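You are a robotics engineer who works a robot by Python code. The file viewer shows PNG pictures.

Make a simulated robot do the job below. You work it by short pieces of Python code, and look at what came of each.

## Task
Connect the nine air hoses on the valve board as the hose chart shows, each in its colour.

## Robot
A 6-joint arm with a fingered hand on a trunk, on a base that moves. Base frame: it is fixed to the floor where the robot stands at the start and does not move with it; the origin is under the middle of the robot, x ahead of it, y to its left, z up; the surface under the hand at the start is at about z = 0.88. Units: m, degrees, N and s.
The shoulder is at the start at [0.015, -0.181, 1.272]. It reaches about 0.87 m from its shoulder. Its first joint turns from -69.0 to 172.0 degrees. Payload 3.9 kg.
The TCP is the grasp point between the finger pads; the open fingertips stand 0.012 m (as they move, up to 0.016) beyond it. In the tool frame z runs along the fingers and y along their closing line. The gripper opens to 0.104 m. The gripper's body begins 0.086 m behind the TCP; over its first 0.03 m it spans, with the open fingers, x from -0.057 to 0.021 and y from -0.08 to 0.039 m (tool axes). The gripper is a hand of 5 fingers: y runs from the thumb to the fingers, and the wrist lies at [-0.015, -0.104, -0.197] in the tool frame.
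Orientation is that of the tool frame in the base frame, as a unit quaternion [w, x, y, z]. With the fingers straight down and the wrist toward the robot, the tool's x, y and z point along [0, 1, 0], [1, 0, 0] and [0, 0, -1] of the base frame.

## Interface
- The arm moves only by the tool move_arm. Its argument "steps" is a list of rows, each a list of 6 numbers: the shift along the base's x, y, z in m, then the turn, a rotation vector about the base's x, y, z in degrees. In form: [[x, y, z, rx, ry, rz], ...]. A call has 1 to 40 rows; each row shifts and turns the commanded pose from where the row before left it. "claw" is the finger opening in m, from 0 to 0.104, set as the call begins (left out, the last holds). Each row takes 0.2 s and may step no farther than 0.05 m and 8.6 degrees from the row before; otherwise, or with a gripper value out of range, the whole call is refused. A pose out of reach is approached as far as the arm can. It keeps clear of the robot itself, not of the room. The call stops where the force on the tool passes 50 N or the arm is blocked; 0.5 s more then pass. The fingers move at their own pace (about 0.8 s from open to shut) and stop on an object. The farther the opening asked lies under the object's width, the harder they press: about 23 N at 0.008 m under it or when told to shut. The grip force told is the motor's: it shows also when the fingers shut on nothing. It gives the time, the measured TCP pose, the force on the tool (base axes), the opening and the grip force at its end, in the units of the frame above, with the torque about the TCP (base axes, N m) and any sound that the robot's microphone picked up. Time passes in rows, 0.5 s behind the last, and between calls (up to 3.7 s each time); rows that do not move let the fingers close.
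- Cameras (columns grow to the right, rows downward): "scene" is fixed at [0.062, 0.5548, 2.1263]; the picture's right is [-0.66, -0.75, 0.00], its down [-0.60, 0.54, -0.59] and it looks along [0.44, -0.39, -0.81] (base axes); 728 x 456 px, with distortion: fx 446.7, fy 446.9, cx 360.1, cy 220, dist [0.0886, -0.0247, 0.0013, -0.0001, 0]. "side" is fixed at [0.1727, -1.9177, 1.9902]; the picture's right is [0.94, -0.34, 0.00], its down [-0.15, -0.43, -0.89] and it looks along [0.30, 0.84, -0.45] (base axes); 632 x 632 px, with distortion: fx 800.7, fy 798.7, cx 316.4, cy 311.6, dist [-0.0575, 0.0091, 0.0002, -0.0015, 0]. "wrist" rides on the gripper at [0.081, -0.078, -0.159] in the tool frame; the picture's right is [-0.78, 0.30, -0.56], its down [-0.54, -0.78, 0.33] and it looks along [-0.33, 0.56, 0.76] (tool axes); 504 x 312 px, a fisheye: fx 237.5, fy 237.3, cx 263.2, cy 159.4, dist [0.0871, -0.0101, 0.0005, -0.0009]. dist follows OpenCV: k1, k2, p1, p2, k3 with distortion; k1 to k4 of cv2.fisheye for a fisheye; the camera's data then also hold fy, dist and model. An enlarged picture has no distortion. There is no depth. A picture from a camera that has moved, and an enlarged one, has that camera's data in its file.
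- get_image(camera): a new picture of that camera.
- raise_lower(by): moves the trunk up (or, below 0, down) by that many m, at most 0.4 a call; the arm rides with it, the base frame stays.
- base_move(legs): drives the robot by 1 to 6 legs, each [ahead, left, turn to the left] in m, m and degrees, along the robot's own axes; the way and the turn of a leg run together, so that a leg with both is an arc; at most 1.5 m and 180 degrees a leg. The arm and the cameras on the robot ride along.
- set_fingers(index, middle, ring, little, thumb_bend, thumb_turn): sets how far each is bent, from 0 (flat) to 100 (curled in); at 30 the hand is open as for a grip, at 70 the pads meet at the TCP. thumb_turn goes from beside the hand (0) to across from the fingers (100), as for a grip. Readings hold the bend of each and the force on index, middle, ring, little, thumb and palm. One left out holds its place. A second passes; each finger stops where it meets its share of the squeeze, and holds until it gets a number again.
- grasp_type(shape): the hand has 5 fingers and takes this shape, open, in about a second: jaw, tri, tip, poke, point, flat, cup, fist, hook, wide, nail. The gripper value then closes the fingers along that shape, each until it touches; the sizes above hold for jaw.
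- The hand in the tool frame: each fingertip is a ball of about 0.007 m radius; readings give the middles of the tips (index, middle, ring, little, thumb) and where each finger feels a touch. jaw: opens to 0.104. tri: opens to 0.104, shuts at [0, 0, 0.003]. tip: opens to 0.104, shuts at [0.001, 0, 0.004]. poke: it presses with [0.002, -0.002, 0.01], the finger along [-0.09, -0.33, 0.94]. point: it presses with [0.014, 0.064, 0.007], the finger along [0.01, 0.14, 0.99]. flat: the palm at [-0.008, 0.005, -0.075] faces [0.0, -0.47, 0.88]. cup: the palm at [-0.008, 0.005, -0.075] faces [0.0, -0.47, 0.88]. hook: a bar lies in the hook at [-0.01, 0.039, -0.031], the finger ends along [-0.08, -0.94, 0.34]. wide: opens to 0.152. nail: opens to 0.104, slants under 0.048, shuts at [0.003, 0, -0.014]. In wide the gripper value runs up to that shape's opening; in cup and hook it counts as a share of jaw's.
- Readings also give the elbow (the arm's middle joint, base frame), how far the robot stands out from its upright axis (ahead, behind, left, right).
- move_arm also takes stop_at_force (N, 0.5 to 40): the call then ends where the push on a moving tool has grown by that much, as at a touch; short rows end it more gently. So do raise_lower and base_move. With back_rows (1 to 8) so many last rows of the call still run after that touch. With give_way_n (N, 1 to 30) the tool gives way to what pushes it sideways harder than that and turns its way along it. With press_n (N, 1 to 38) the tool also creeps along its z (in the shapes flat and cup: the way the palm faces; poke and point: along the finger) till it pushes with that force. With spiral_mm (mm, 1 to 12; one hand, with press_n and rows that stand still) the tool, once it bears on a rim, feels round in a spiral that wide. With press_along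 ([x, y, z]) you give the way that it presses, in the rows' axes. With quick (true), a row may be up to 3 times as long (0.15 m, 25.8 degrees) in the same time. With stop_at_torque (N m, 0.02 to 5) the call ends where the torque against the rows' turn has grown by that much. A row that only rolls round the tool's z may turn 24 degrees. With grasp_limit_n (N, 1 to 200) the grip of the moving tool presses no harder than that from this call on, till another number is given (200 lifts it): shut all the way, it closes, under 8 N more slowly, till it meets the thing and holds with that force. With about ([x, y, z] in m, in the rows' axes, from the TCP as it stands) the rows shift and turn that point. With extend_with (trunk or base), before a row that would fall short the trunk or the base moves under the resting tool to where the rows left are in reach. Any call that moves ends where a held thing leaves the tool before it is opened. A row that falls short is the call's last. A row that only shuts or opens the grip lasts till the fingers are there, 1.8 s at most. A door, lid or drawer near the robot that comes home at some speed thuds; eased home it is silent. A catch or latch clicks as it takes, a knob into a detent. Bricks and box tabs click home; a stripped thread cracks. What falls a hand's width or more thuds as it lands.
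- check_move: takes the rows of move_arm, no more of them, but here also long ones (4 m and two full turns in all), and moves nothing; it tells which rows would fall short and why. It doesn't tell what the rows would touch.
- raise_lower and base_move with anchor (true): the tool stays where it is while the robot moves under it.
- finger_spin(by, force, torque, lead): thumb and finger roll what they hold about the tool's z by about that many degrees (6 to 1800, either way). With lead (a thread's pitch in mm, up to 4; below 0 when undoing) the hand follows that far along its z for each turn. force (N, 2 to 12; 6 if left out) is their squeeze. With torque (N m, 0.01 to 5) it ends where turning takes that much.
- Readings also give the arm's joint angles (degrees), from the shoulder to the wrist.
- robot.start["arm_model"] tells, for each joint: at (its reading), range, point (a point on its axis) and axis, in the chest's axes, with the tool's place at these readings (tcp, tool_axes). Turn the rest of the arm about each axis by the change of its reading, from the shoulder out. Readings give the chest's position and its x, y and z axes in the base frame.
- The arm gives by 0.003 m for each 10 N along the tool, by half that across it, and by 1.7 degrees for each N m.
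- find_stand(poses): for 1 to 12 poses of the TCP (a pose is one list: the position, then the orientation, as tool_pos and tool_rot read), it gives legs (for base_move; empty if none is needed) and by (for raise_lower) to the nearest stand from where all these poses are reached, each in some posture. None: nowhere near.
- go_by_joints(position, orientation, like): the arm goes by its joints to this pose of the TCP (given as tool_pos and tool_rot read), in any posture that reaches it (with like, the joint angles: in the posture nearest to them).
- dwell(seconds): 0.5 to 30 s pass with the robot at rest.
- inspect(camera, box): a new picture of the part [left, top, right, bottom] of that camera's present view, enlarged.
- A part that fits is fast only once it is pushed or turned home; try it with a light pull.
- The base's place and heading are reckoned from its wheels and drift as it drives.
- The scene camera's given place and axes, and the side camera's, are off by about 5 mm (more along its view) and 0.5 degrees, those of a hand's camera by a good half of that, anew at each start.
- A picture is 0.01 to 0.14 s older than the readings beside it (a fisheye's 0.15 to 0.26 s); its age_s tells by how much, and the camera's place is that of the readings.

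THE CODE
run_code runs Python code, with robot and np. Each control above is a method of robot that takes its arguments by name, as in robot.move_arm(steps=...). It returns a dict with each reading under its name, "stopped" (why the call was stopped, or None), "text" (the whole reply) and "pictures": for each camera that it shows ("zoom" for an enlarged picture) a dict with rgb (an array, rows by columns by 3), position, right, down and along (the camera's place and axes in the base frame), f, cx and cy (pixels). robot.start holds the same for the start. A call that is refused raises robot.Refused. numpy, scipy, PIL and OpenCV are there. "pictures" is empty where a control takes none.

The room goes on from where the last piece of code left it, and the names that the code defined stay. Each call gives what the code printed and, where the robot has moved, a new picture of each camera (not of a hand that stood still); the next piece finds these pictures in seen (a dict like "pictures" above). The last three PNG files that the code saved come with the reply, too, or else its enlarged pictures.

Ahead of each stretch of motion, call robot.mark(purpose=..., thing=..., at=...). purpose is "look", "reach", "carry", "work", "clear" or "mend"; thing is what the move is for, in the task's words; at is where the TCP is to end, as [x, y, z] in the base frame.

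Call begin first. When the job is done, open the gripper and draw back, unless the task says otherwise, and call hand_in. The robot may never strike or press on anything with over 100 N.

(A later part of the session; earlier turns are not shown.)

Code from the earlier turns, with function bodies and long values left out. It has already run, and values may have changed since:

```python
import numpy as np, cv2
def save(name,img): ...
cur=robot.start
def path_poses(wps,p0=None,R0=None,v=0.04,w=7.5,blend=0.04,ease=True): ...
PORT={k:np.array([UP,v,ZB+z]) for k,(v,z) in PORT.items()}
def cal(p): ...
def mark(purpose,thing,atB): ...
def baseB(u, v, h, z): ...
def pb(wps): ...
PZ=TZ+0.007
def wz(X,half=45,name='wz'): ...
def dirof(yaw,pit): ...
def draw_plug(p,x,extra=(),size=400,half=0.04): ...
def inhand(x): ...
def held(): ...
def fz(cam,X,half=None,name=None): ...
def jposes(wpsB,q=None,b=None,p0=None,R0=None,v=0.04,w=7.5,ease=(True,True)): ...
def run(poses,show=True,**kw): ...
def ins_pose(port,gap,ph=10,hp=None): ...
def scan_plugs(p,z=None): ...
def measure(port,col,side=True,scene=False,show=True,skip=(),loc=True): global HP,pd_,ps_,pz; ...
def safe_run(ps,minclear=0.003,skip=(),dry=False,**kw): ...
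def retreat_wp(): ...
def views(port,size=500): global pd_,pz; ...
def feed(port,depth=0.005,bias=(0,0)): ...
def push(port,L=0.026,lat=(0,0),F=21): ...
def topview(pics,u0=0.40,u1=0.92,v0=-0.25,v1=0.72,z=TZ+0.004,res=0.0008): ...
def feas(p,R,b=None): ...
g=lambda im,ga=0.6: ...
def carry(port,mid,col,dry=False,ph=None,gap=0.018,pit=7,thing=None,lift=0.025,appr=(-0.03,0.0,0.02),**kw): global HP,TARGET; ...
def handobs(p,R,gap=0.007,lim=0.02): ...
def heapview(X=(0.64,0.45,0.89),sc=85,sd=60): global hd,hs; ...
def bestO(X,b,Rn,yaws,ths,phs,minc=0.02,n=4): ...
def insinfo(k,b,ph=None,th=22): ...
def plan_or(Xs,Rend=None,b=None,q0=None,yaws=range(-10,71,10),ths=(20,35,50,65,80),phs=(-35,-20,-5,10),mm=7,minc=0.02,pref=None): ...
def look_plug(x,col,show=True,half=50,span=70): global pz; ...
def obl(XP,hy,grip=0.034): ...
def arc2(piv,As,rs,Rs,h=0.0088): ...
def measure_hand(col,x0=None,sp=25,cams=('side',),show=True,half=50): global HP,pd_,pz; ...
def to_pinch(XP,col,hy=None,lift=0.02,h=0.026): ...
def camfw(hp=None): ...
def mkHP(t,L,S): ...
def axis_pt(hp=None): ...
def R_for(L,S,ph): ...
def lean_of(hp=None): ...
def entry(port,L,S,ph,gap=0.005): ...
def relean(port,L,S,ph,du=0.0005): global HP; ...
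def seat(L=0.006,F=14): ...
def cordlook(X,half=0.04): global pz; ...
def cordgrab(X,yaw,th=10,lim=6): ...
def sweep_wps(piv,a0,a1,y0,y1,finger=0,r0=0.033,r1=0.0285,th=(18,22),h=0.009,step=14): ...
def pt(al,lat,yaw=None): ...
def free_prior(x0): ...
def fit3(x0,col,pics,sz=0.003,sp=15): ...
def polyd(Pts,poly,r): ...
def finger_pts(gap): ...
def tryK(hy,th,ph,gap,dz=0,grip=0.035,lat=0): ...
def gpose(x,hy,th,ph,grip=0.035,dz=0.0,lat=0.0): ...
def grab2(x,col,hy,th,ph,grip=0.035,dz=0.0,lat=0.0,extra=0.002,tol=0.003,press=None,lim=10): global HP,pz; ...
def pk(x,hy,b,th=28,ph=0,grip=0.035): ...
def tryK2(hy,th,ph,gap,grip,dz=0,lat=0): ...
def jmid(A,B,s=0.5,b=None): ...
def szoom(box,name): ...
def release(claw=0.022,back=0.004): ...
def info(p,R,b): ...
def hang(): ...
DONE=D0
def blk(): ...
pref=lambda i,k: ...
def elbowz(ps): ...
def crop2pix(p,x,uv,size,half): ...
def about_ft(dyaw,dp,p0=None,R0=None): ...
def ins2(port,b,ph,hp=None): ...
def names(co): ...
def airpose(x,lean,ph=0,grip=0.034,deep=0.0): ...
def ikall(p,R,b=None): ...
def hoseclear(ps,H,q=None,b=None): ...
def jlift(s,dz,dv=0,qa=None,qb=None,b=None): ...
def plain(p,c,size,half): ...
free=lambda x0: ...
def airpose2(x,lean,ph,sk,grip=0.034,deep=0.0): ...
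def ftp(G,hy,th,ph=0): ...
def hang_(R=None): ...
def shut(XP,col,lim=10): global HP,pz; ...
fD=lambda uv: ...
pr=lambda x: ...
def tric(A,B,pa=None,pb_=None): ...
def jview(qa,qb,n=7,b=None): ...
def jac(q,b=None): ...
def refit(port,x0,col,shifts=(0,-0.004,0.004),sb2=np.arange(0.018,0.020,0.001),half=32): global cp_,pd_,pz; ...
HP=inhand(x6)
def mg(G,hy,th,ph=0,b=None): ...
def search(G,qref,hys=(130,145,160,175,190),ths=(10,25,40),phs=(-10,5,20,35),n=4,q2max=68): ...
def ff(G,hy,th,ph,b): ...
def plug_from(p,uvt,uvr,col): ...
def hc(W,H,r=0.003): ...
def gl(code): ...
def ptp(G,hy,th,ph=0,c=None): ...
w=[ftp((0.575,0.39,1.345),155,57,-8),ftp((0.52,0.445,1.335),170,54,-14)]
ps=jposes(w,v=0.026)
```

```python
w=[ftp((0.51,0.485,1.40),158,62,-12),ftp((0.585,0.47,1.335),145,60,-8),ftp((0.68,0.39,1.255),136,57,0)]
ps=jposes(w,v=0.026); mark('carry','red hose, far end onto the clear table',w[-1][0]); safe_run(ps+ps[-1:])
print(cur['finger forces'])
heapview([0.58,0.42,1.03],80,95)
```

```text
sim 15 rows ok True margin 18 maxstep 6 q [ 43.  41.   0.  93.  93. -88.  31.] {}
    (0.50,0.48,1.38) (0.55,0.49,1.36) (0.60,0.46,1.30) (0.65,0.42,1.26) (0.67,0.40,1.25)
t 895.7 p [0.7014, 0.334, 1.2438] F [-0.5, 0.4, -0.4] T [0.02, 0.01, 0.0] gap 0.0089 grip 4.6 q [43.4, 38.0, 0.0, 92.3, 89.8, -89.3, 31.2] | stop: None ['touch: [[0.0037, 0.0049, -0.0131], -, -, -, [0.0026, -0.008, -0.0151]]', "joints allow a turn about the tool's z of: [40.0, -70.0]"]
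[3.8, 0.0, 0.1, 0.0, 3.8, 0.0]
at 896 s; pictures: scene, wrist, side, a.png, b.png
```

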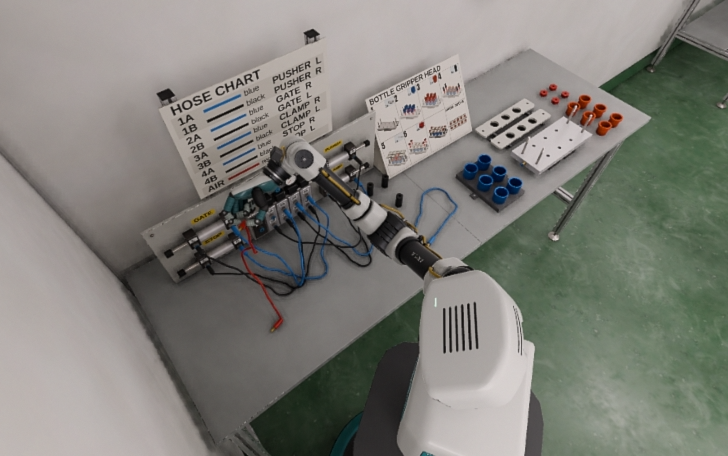

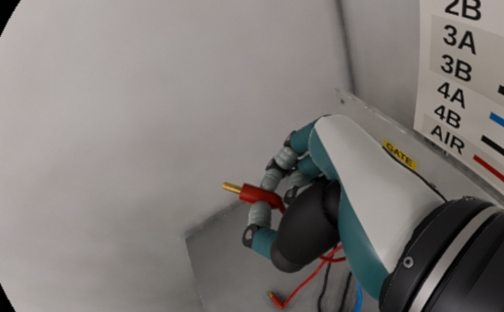

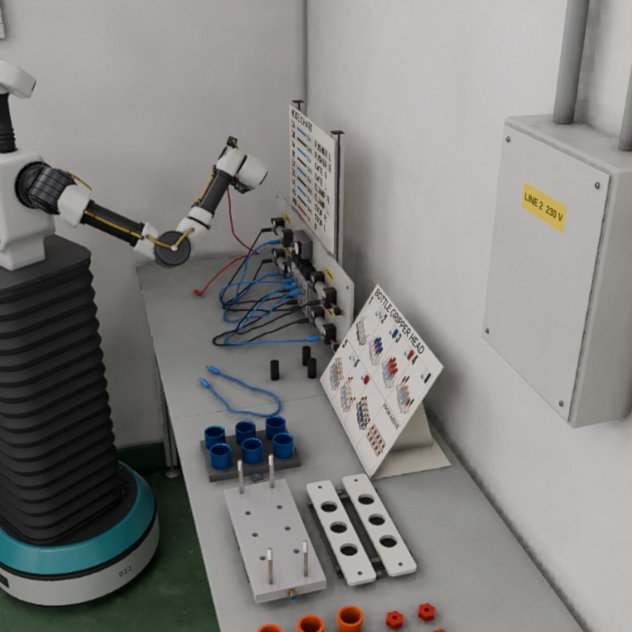

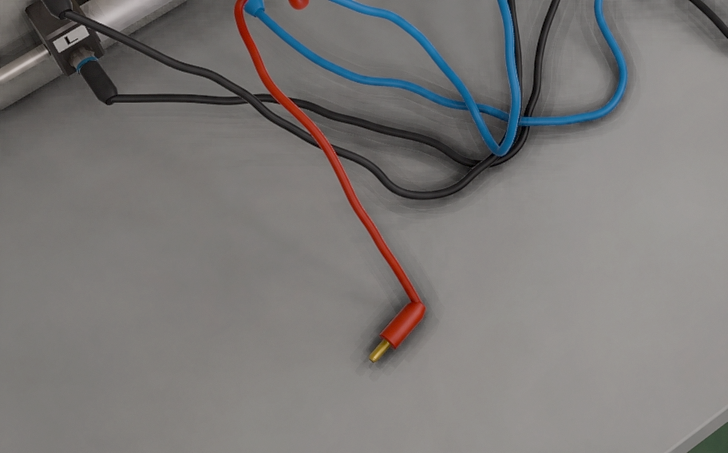

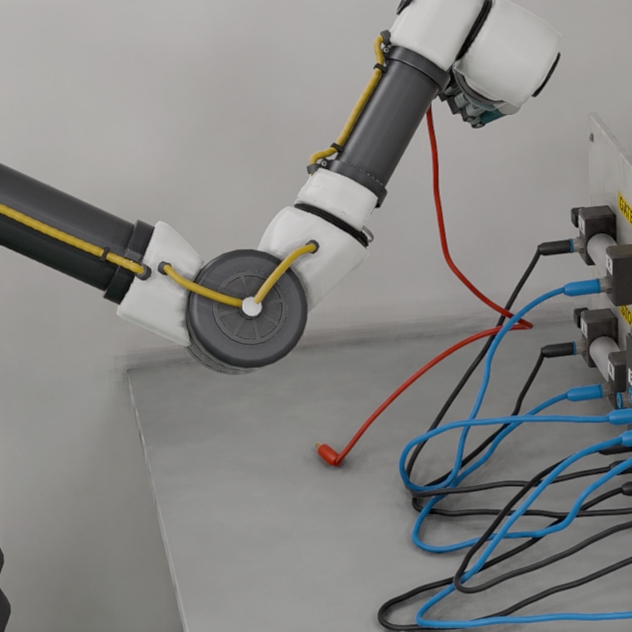

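```python
cs=cal(fz('scene',np.array([0.72,0.40,1.0]),half=55)); cd=cal(fz('side',np.array([0.72,0.40,1.02]),half=55))
save('a.png',g(cs['rgb'],0.7)); save('b.png',g(cd['rgb'],0.7))
```

```text
at 896 s; pictures: a.png, b.png
```

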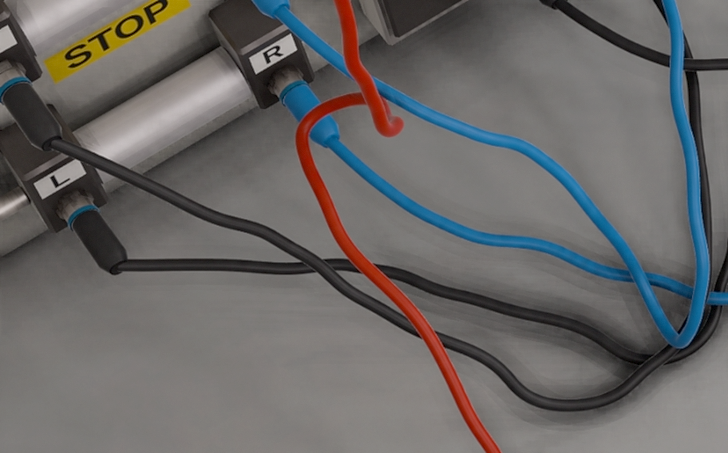

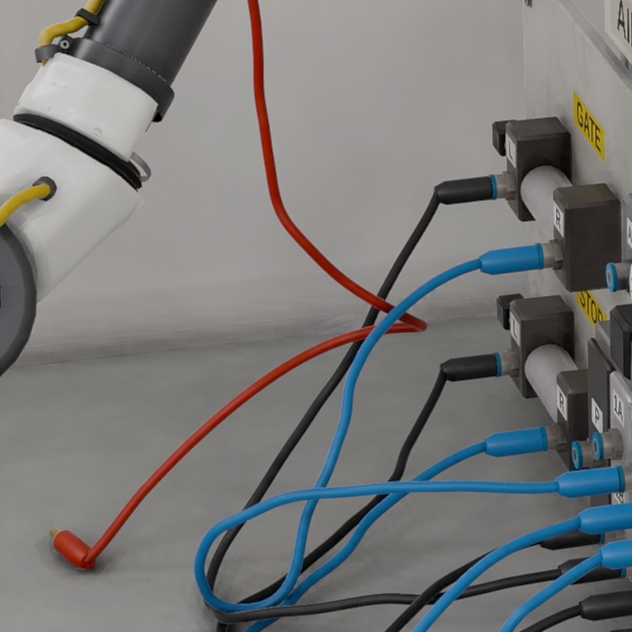

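```python
w=[ftp((0.645,0.35,1.305),141,56,2),ftp((0.62,0.235,1.26),148,52,8),ftp((0.605,0.17,1.16),150,47,14)]
for x in w: print(ikall(*x))
ps=jposes(w,v=0.026); mark('carry','red hose end to port P',w[-1][0]); safe_run(ps+ps[-1:])
print(cur['finger forces'])
heapview([0.60,0.32,1.0],75,85)
```

```text
[([45, 50, 0, 98, 104, -92, 35], 23, 209)]
[([30, 71, 0, 95, 124, -93, 17], 22, 269)]
[]
  sim 15 rows ok True margin 22 maxstep 6 q [  5.  85.   0.  93. 132. -83.  -4.] {}
    (0.64,0.37,1.29) (0.62,0.30,1.28) (0.61,0.23,1.24) (0.60,0.19,1.18) (0.60,0.17,1.15)
t 899.7 p [0.6056, 0.1157, 1.1492] F [-0.4, 0.0, -0.5] T [-0.04, 0.02, -0.02] gap 0.0089 grip 4.5 q [8.6, 80.3, 0.0, 93.8, 126.9, -85.7, 0.7] | stop: None ['touch: [[0.003, 0.0063, -0.0143], -, -, -, [0.0028, -0.0067, -0.0149]]', "joints allow a turn about the tool's z of: [60.0, -40.0]"]
[3.9, 0.0, 0.0, 0.0, 3.9, 0.0]
at 900 s; pictures: scene, wrist, side, a.png, b.png
```

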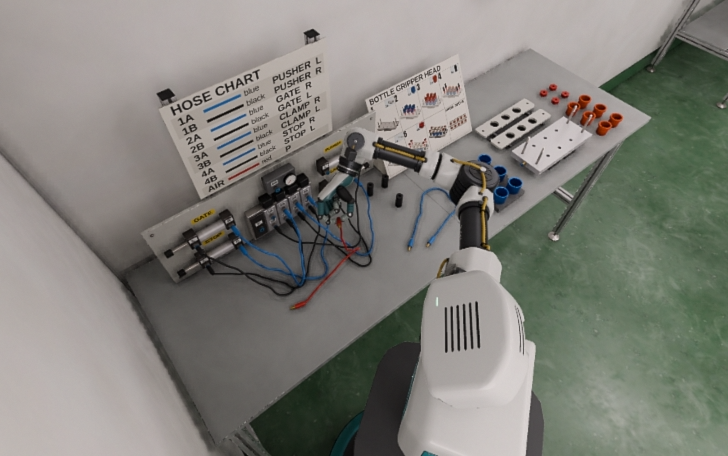

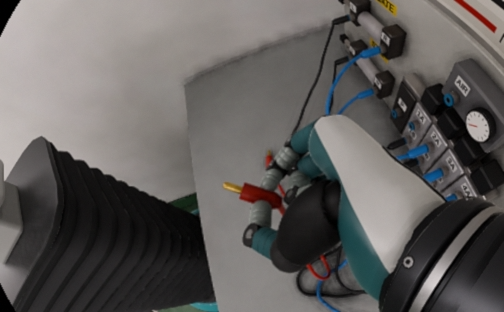

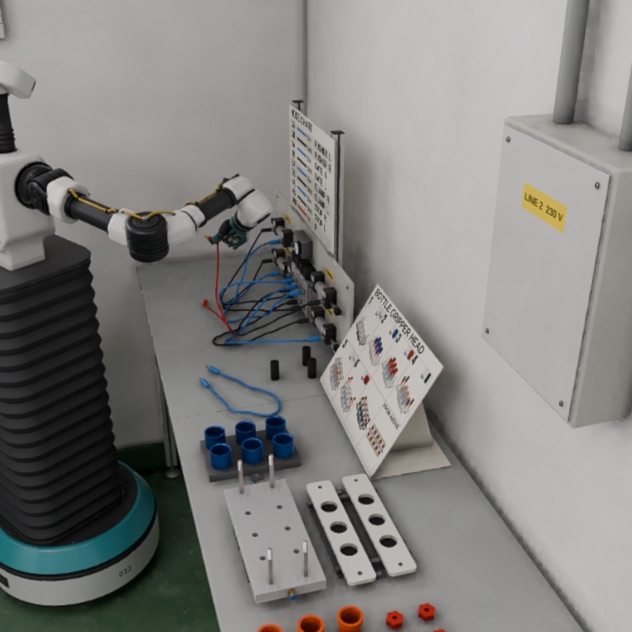

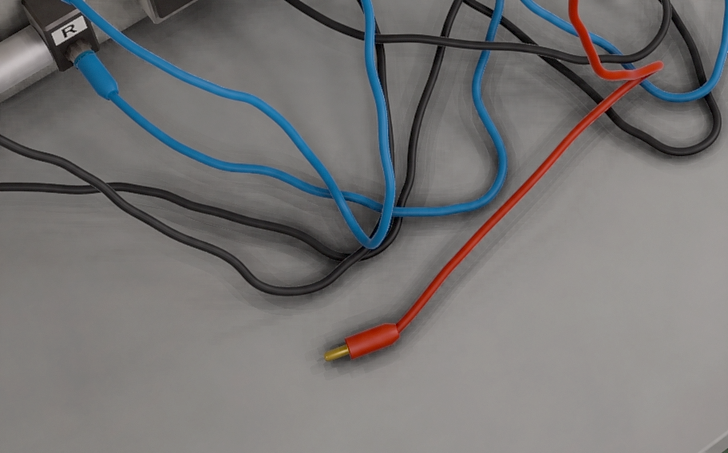

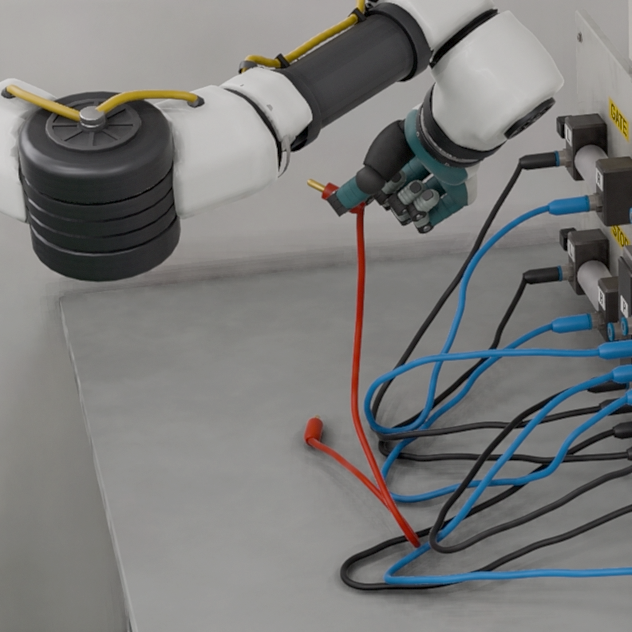

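```python
x0=held(); pz=wz(x0[:3]-0.015*dirof(*x0[3:]),half=45); save('o1.png',draw_plug(cal(pz),x0,size=500,half=0.04))
mid=[ftp((0.645,0.215,1.125),138,45,13),ftp((0.685,0.25,1.085),95,40,8),ftp((0.725,0.283,1.05),30,33,10)]
carry('P',mid,'red',pit=2,ph=16,lift=0,appr=(-0.025,-0.005,0.025),dry=True)
```

```text
final q [ 49.   8.   0.  42. -24. -84. 133.]
  sim 114 rows ok True margin 1 maxstep 16 q [ 40.   7.   0.  59. -24. -92. 132.] {'board': (0.025, 19, 18), 'chart': (0.006, 27, 18), 'valve': (0.057, 113, 15), 'reg': (0.038, 68, 18), 'cyl': (0.052, 15, 18), 'ports': (0.047, 101, 16), 'plugs': (0.026, 113, 18)}
    (0.64,0.22,1.11) (0.70,0.17,1.08) (0.75,0.13,1.08) (0.79,0.08,1.09) (0.83,0.05,1.11) (0.86,0.03,1.15) (0.87,0.03,1.19) (0.89,0.05,1.22) (0.89,0.07,1.25) (0.88,0.11,1.27) (0.87,0.15,1.27) (0.84,0.19,1.26) (0.81,0.23,1.24) (0.78,0.25,1.20) (0.74,0.27,1.16) (0.71,0.27,1.10) (0.67,0.28,1.07) (0.68,0.35,1.07) (0.70,0.36,1.05) (0.72,0.31,1.03) (0.76,0.26,1.07) (0.80,0.23,1.11) (0.82,0.18,1.16) (0.83,0.13,1.19) (0.83,0.08,1.21) (0.83,0.03,1.22) (0.82,-0.02,1.22) (0.80,-0.05,1.20) (0.78,-0.07,1.17) (0.77,-0.08,1.14) (0.75,-0.08,1.10) (0.75,-0.06,1.06) (0.74,-0.02,1.02) (0.75,0.03,0.99) (0.75,0.09,0.97) (0.76,0.17,0.96) (0.76,0.26,0.97) (0.79,0.30,0.95)
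NOT RUN True {} would fall short: row 38, 39 (row 38: joint 6 at its end (1 is at the shoulder); short by 0.018 m and 8.0 degrees; another posture of the arm reaches the last pose; with extend_with the robot looks for a place from which the rows are in reach)
at 900 s; pictures: scene, wrist, side, o1.png
```

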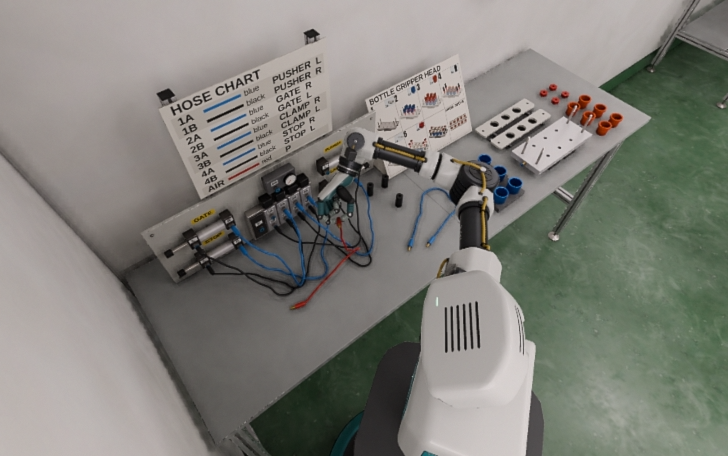

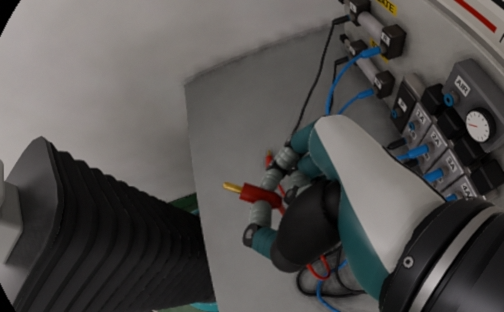

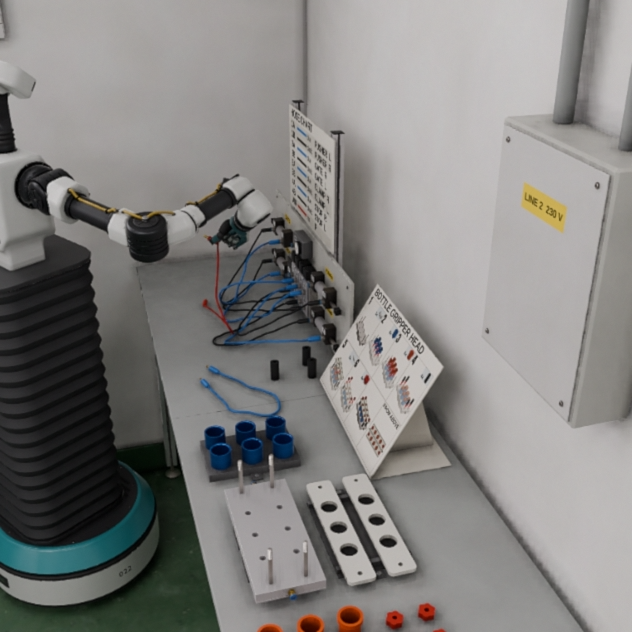

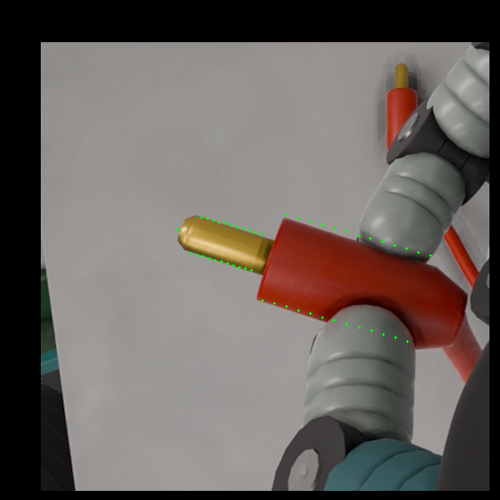

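```python
mid=[ftp((0.645,0.235,1.11),140,42,14),ftp((0.678,0.28,1.06),95,30,10),ftp((0.725,0.285,1.05),28,30,10)]
for x in mid: print(ikall(*x))
carry('P',mid,'red',pit=2,ph=16,lift=0,appr=(-0.025,-0.005,0.025),dry=True)
```

```text
[([17, 62, 0, 95, 102, -86, 12], 29, 231)]
[([5, 50, 0, 116, 48, -72, 61], 28, 178)]
[([22, 10, 0, 101, -20, -97, 99], 18, 23)]
final q [ 49.   8.   0.  42. -24. -84. 133.]
  sim 25 rows ok True margin 15 maxstep 11 q [ 40.   7.   0.  59. -24. -92. 132.] {'valve': (0.057, 24, 15), 'ports': (0.051, 24, 17), 'plugs': (0.026, 24, 18)}
    (0.60,0.18,1.14) (0.64,0.24,1.08) (0.66,0.27,1.05) (0.68,0.28,1.05) (0.72,0.27,1.04) (0.72,0.27,1.03) (0.73,0.29,1.04) (0.76,0.30,1.01) (0.79,0.30,0.95)
NOT RUN True {} every row is in reach
at 900 s; pictures: scene, wrist, side
```

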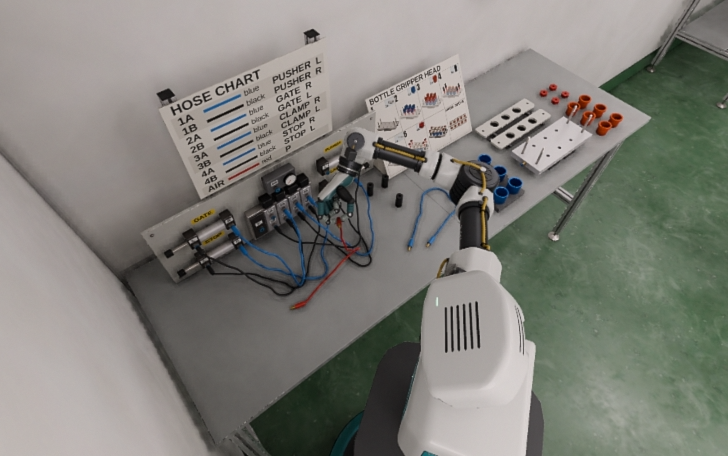

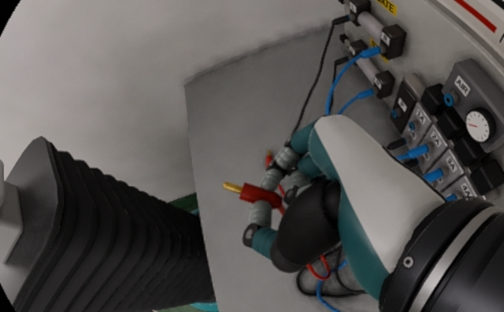

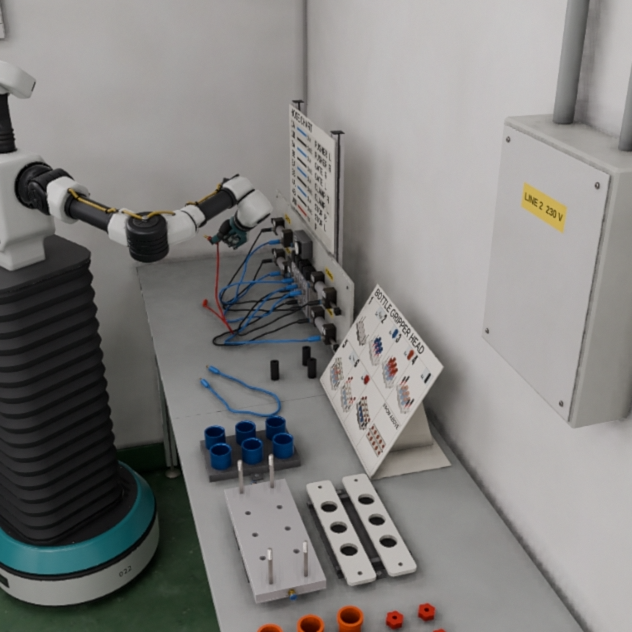

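```python
mid=[ftp((0.665,0.235,1.115),138,42,14),ftp((0.70,0.275,1.07),93,30,10),ftp((0.735,0.285,1.055),28,30,10)]
if carry('P',mid,'red',pit=2,ph=16,lift=0,appr=(-0.025,-0.005,0.025)):
    print(cur['finger forces']); x2=measure('P','red')
```

```text
final q [ 49.   8.   0.  42. -24. -84. 133.]
  sim 25 rows ok True margin 16 maxstep 11 q [ 40.   7.   0.  59. -24. -92. 132.] {'valve': (0.057, 24, 15), 'ports': (0.051, 24, 17), 'plugs': (0.026, 24, 18)}
    (0.61,0.18,1.14) (0.66,0.24,1.10) (0.68,0.26,1.06) (0.70,0.28,1.06) (0.73,0.27,1.05) (0.74,0.27,1.04) (0.74,0.29,1.04) (0.76,0.30,1.01) (0.79,0.30,0.95)
t 905.4 p [0.8125, 0.2272, 0.9465] F [-1.0, -0.3, 0.8] T [-0.03, 0.0, 0.02] gap 0.0071 grip 4.7 q [40.4, 6.1, 0.0, 55.1, -25.5, -91.3, 132.8] | stop: None ['touch: [[0.0033, 0.0045, -0.0132], -, -, -, [0.0021, -0.0082, -0.0133]]', "joints allow a turn about the tool's z of: [50.0, -280.0]"]
[5.6, 0.0, 0.0, 0.0, 5.2, 0.0]
loc shift [ 3.  -4.   0.2] -0.0 [('P', np.float64(0.1)), ('P', np.float64(0.1)), ('1A', np.float64(0.1))]
tri [-0.5  0.6  3.5] 0.0
in hand: tip [ 0.031 -0.006  0.002] lean 23.2 skew -7.4 grip@32.1 mm, axis beyond contacts 2.9 mm, lateral -0.4
tip-port mm [-15.1  -0.7  -4.8] yaw 2.8 pitch 2.9 [41, 34]
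at 905 s; pictures: scene, wrist, side, o1.png
```

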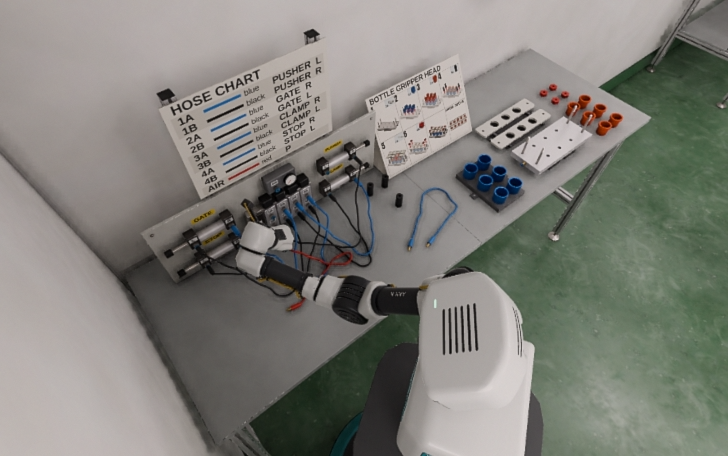

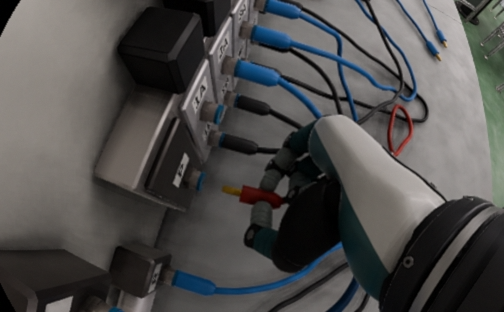

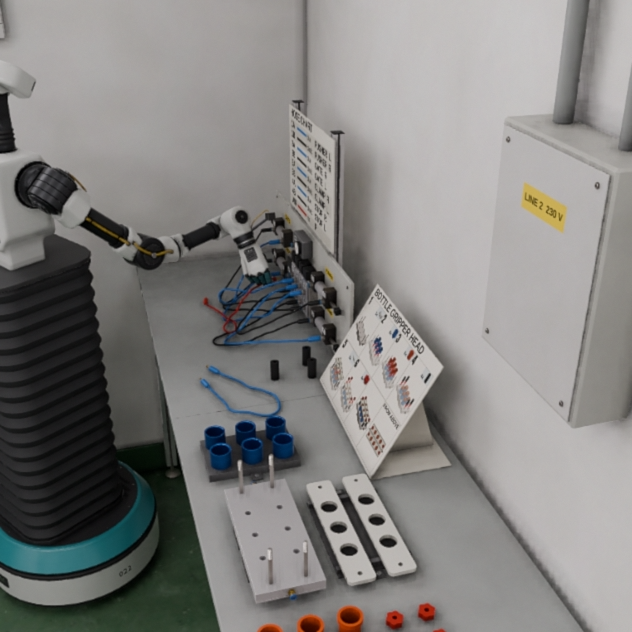

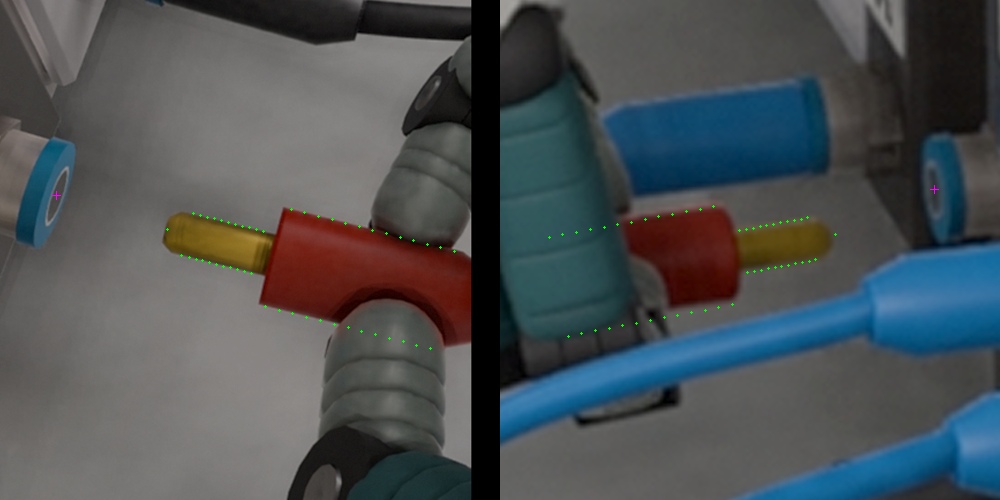

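```python
mark('work','push the red hose end into port P',ins_pose('P',-0.019,16)[0])
R_=R_for(24.5,-6.3,16); p_=PORT['P']-[0.003,0,0]-R_@HP[0]; print(handobs(p_+[0.022,0,0],R_))
ps=path_poses(pb([(p_,R_)]),v=0.006,w=2.5,ease=False); run(ps+ps[-1:])
x6=refit('P',held(),'red',sb2=np.arange(0.018,0.026,0.001))
```

```text
{'board': (19, 28), 'chart': (18, 28), 'valve': (18, 15), 'ports': (14, 17), 'plugs': (18, 18)}
t 906.6 p [0.8233, 0.2275, 0.9517] F [-1.0, -0.4, 0.2] T [0.0, 0.04, -0.03] gap 0.0072 grip 4.7 q [44.4, 6.6, 0.0, 49.6, -24.3, -91.0, 134.1] | stop: None ['touch: [[0.0022, 0.0053, -0.0135], -, -, -, [0.0019, -0.0078, -0.0138]]', "joints allow a turn about the tool's z of: [40.0, -240.0]"]
in hand: tip [ 0.031 -0.007  0.002] lean 23.6 skew -9.3 grip@33.3 mm, axis beyond contacts 2.6 mm, lateral -0.7
tip-port [-3.7  0.3  0.2] [3.  1.9] [36, 34] [5.3, 0.0, 0.0, 0.0, 5.1, 0.0]
at 907 s; pictures: scene, wrist, side, o1.png
```

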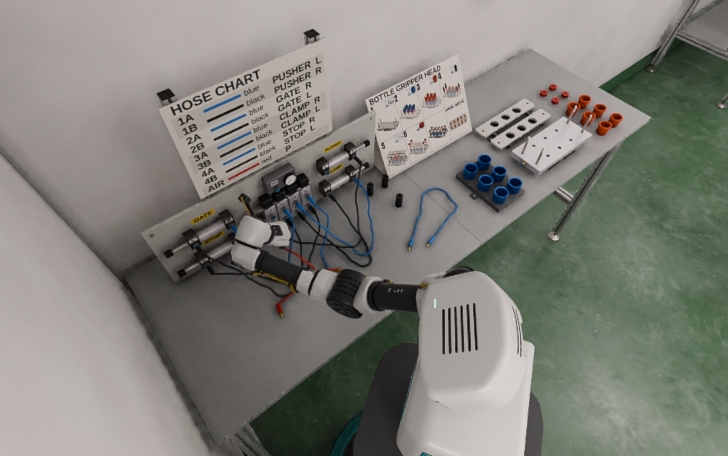

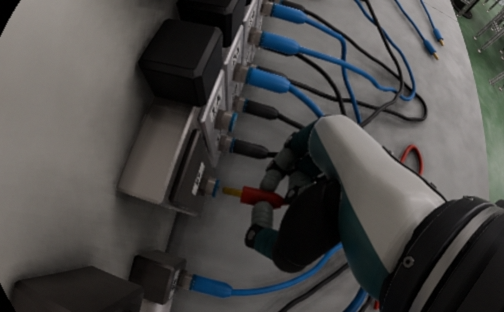

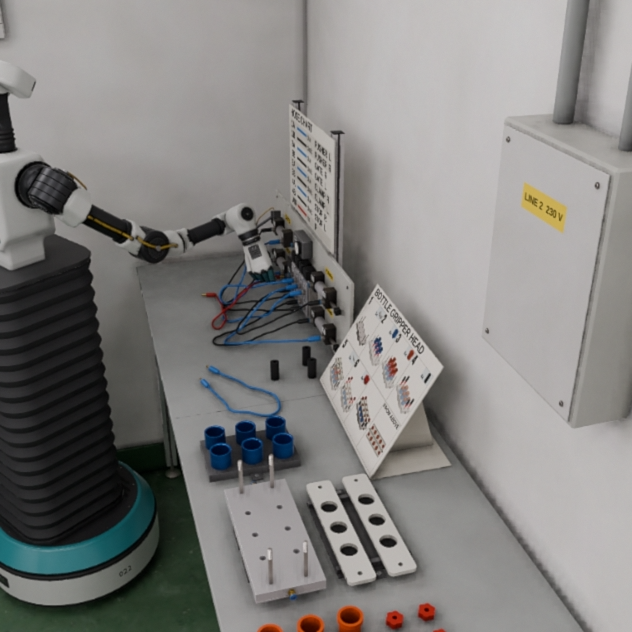

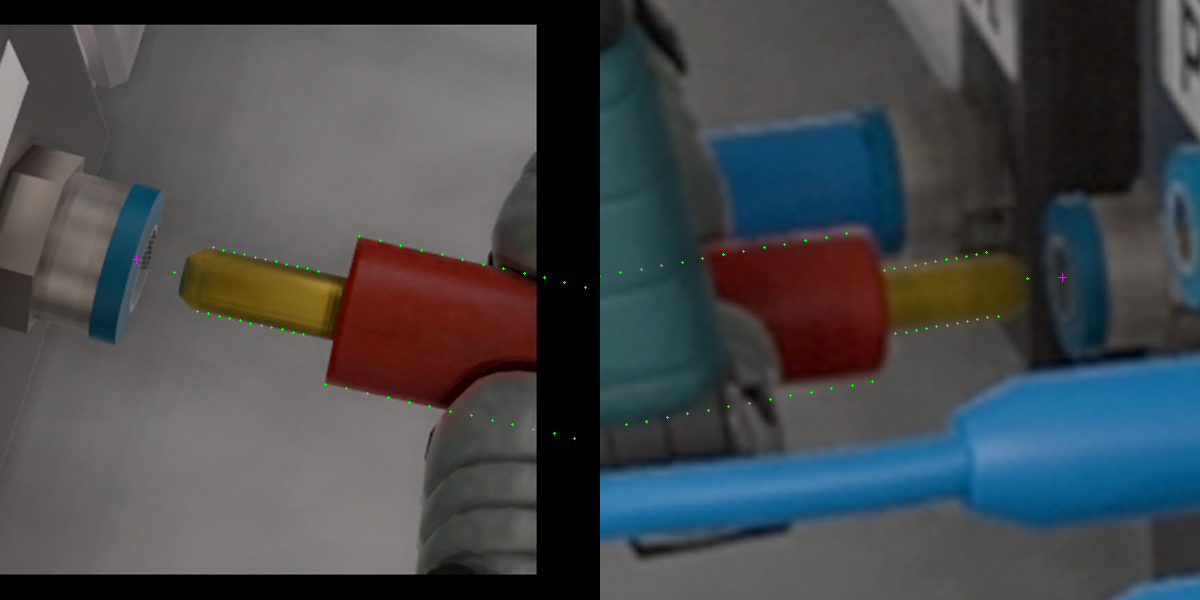

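```python
HP=inhand(x6); feed('P',depth=0.006,bias=(0.0005,0.0003)); views('P')
```

```text
t 908.0 p [0.8322, 0.2258, 0.9525] F [-2.8, 0.4, 0.1] T [-0.03, -0.01, -0.06] gap 0.007 grip 8.0 q [46.8, 7.0, 0.0, 45.1, -24.2, -89.0, 134.5] | stop: None ['touch: [[0.0029, 0.0058, -0.0132], -, -, -, [0.0013, -0.0064, -0.0129]]', "joints allow a turn about the tool's z of: [30.0, -230.0]"]
  fed [ 5.3 -0.6  1. ] F [-2.8  0.2  0.1] [5.9, 0.1, 0.1, 0.0, 5.6, 0.1]
at 908 s; pictures: scene, wrist, side, o1.png
```

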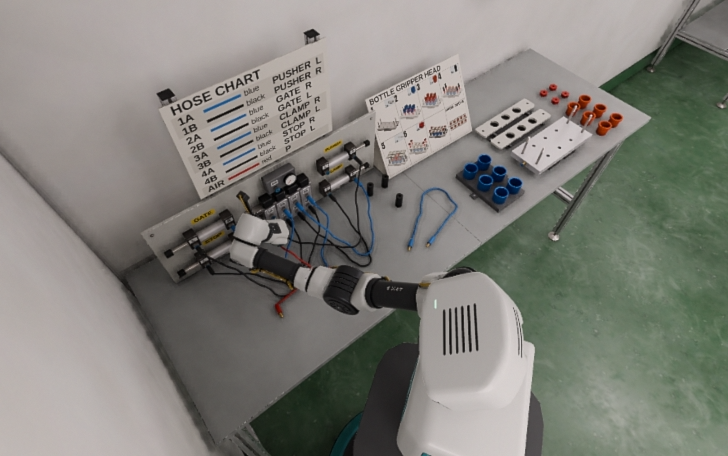

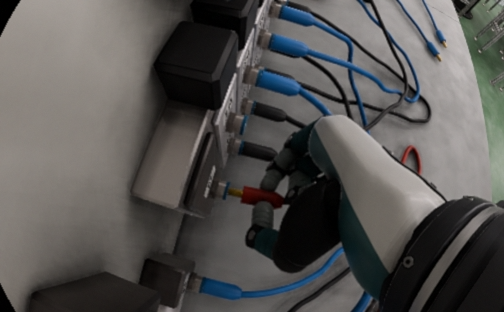

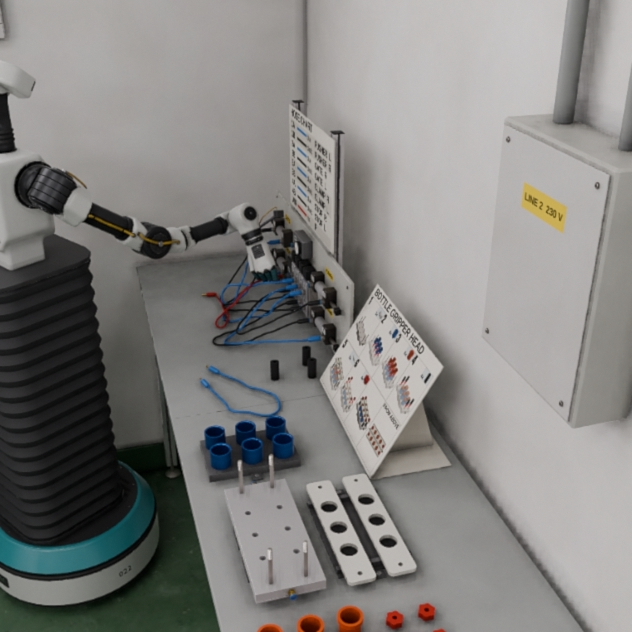

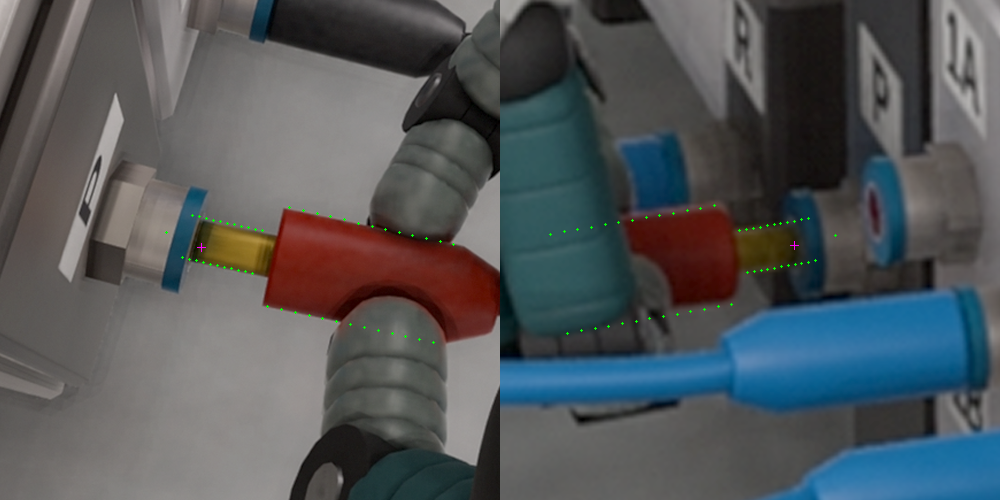

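```python
sn=push('P',0.021,lat=(0.0014,0.0),F=25); print(sn); views('P')
```

```text
t 909.9 p [0.8463, 0.2267, 0.9523] F [-17.7, 3.6, -0.3] T [-0.01, -0.18, -0.07] gap 0.006 grip 22.3 q [52.6, 7.4, 0.0, 33.6, -24.4, -83.9, 136.1] | stop: None ['touch: [[0.0025, 0.0059, -0.0112], -, -, -, [0.0012, -0.0054, -0.0121]]', "joints allow a turn about the tool's z of: [10.0, -210.0]", 'heard: snap']
  pushed [14.   2.1 -0.2] F [-17.9   2.1  -0.3] [22.3, 0.1, 0.0, 0.0, 21.9, 0.0]
True
at 910 s; pictures: scene, wrist, side, o1.png
```

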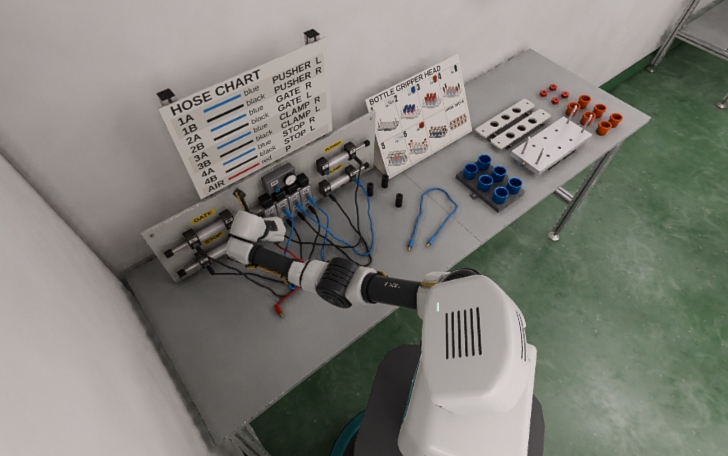

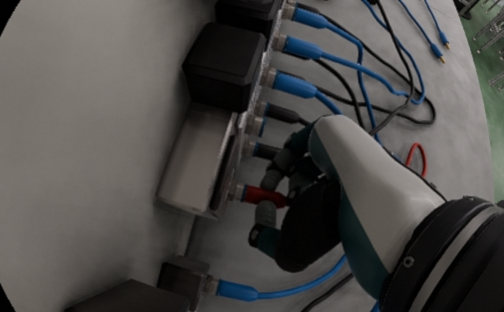

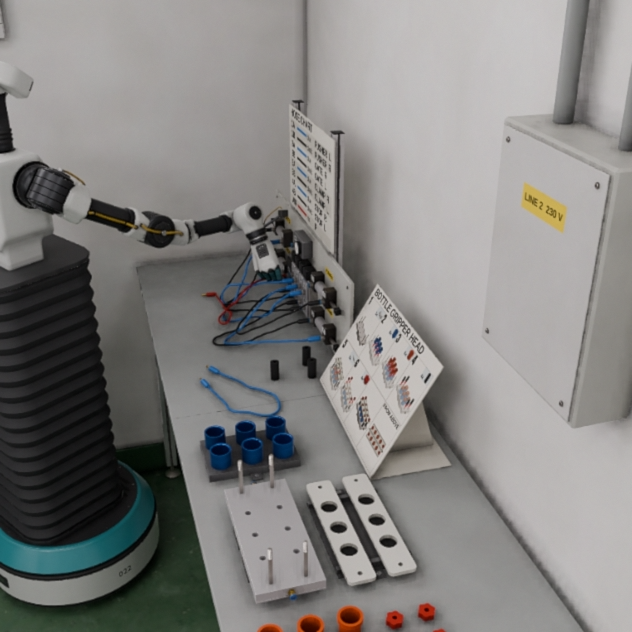

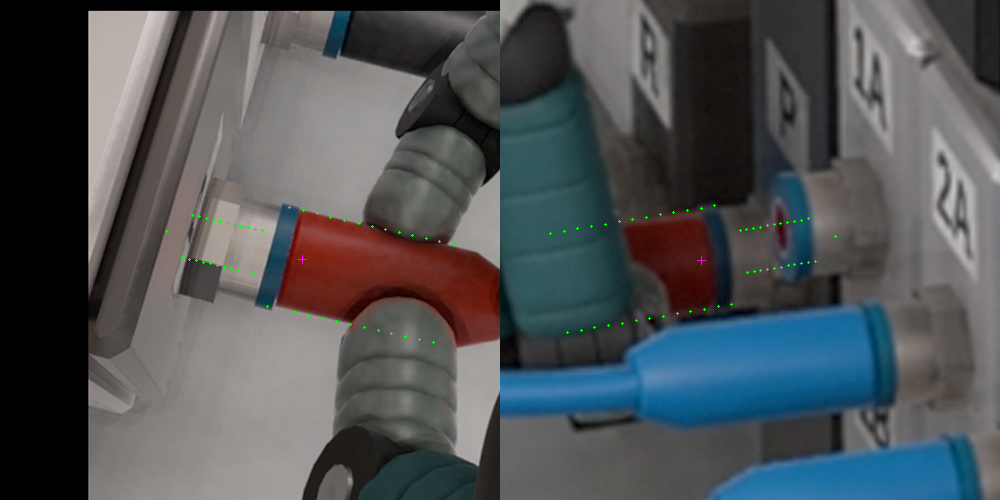

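```python
DONE.add('P'); TARGET=None; release(0.02,back=0.008)
safe_run(path_poses(pb(retreat_wp()),v=0.015,w=6),skip=('plugs',))
heapview([0.62,0.30,0.92],60,55)
sB=cal(fz('scene',np.array([0.57,-0.14,0.89]),half=50)); save('c.png',g(sB['rgb'],0.7)); print([(c,x.round(3),n,s) for c,x,n,s in scan_plugs(sB)])
```

```text
t 911.3 p [0.8456, 0.2281, 0.9535] F [0.0, 0.0, 0.2] T [0.03, 0.01, -0.02] gap 0.0206 grip 0.1 q [50.3, 7.2, 0.0, 38.5, -24.4, -86.1, 135.3] | stop: None ["joints allow a turn about the tool's z of: [20.0, -220.0]"]
  sim 5 rows ok True margin 14 maxstep 6 q [  41.    8.    0.   64.  -23. -101.  129.] {'board': (0.025, 0, 28), 'chart': (0.023, 0, 28), 'valve': (0.023, 0, 15), 'reg': (0.059, 0, 5), 'cyl': (0.044, 0, 15), 'ports': (0.018, 0, 17)}
    (0.82,0.30,0.97) (0.79,0.29,0.99)
t 913.3 p [0.8066, 0.2208, 0.9935] F [0.3, 0.0, 0.9] T [0.01, 0.02, -0.02] gap 0.0207 grip 0.1 q [41.5, 7.0, 0.0, 62.3, -24.2, -100.2, 130.1] | stop: None ["joints allow a turn about the tool's z of: [50.0, -290.0]"]
[('blue', array([  0.505,  -0.104,   0.889, 105.412,   0.016]), 54, 0.81), ('blue', array([  0.531,  -0.048,   0.889, 122.263,   0.014]), 54, 0.87)]
at 913 s; pictures: scene, wrist, side, a.png, b.png, c.png
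```

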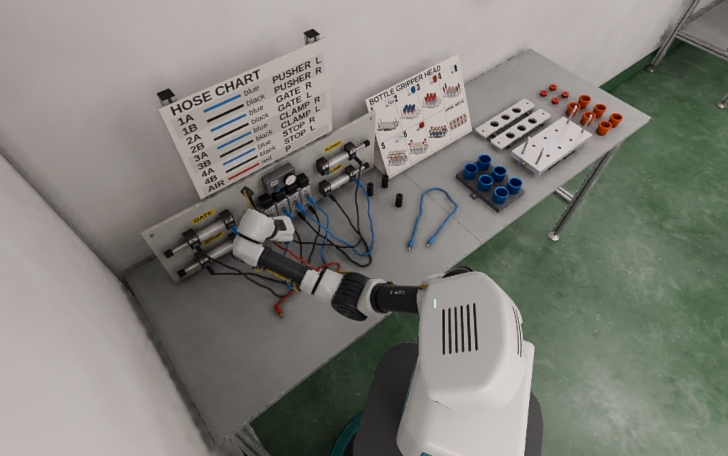

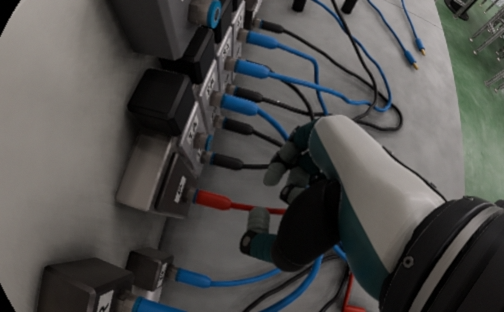

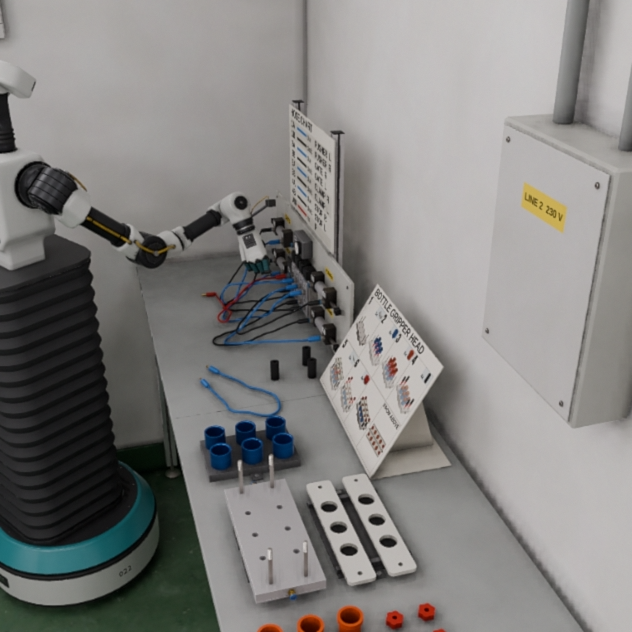

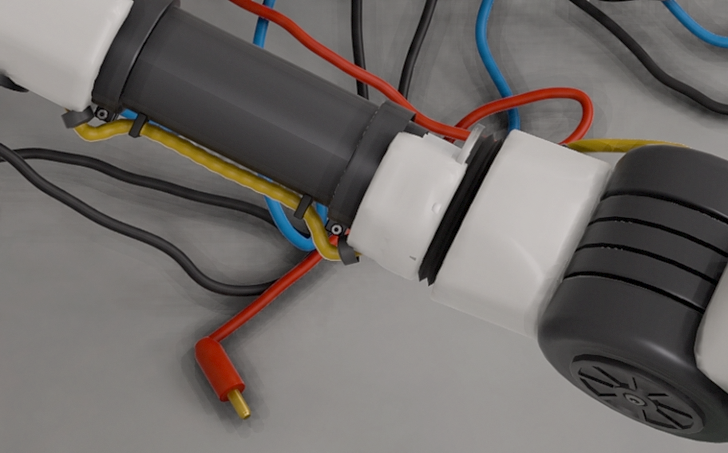

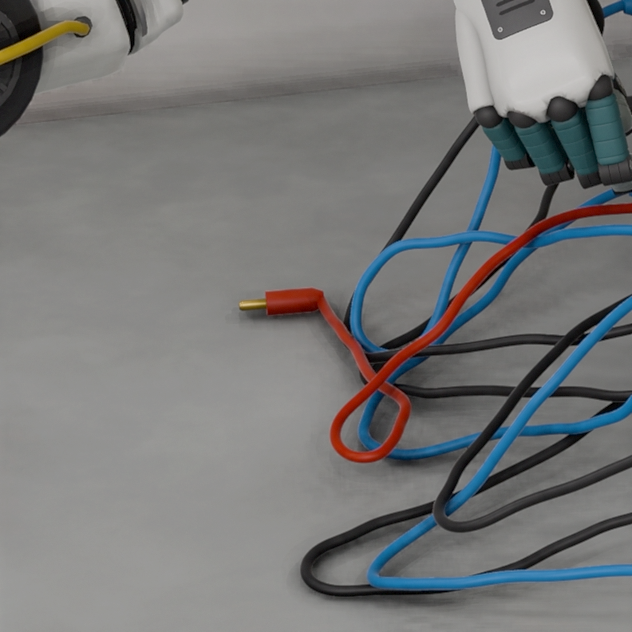

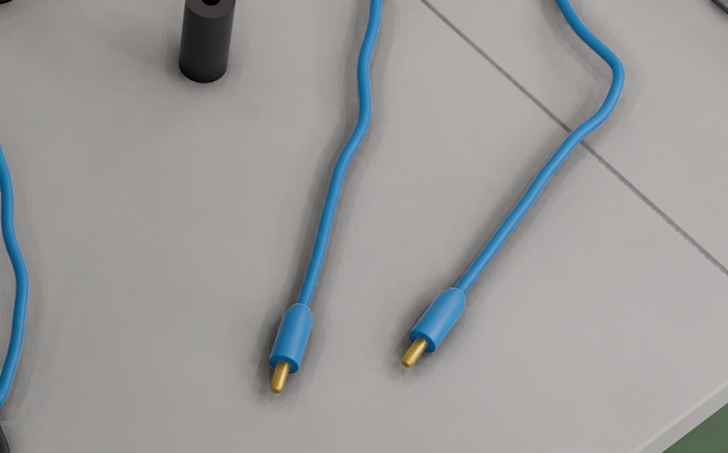

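```python
o=scan_plugs(sB); xBa,xBb=o[0][1],o[1][1]
xBa2=np.array([0.50,0.17,PZ,110,0])
for bb in [(0.105,0.17,15),(0.085,0.17,15),(0.085,0.20,15),(0.085,0.14,20),(0.07,0.17,10),(0.085,0.22,10),(0.085,0.10,20)]:
    b=baseB(*bb,1.346); q_=feas(*gpose(xBb,120,28,0,0.035,dz=0.08),b)
    print(bb,[pk(xBb,hy,b) for hy in (110,120)],None if q_ is None else q_.round(0),pk(xBa2,110,b),[(ph,ins2('PUSHER L',b,ph)) for ph in (0,10)])
sB2=cal(fz('scene',np.array([0.60,-0.2,0.89]),half=70)); save('a.png',topview([sB2],0.40,0.85,-0.42,0.05,res=0.0007))
```

```text
(0.105, 0.17, 15) [(40, 194, 104), (45, 189, 99)] [-25.  77.   0. 110. 104. -33.  -8.] (26, -27, 117) [(0, [(37, 19), (62, 17)]), (10, [(44, 22), (68, 17)])]
(0.085, 0.17, 15) [(44, 181, 100), (49, 177, 95)] [-16.  68.   0. 107.  96. -44.  -6.] (27, -21, 113) [(0, [(22, 20), (55, 18)]), (10, [(33, 22), (61, 19)])]
(0.085, 0.2, 15) [(47, 199, 97), (53, 191, 91)] [-18.  74.   0. 102. 108. -41. -15.] (30, 17, 114) [(0, [(28, 23), (59, 21)]), (10, [(36, 25), (64, 19)])]
(0.085, 0.14, 20) [(39, 200, 105), (44, 199, 100)] None (27, -26, 115) [(0, [(29, 22), (58, 18)]), (10, [(39, 25), (65, 16)])]
(0.07, 0.17, 10) [(50, 136, 94), (49, 134, 88)] [  2.  49.   0. 101.  82. -66.  -7.] (22, -53, 108) [(0, [None, (42, 13)]), (10, [None, (49, 15)])]
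(0.085, 0.22, 10) [(52, 171, 92), (51, 164, 85)] [ -3.  59.   0.  97.  95. -60. -14.] (32, 8, 112) [(0, [None, (54, 18)]), (10, [(26, 22), (59, 20)])]
(0.085, 0.1, 20) [(36, 165, 108), (40, 169, 104)] [-23.  68.   0. 116.  82. -36.  11.] (18, -77, 112) [(0, [None, (53, 16)]), (10, [(31, 21), (60, 17)])]
at 913 s; pictures: a.png
```

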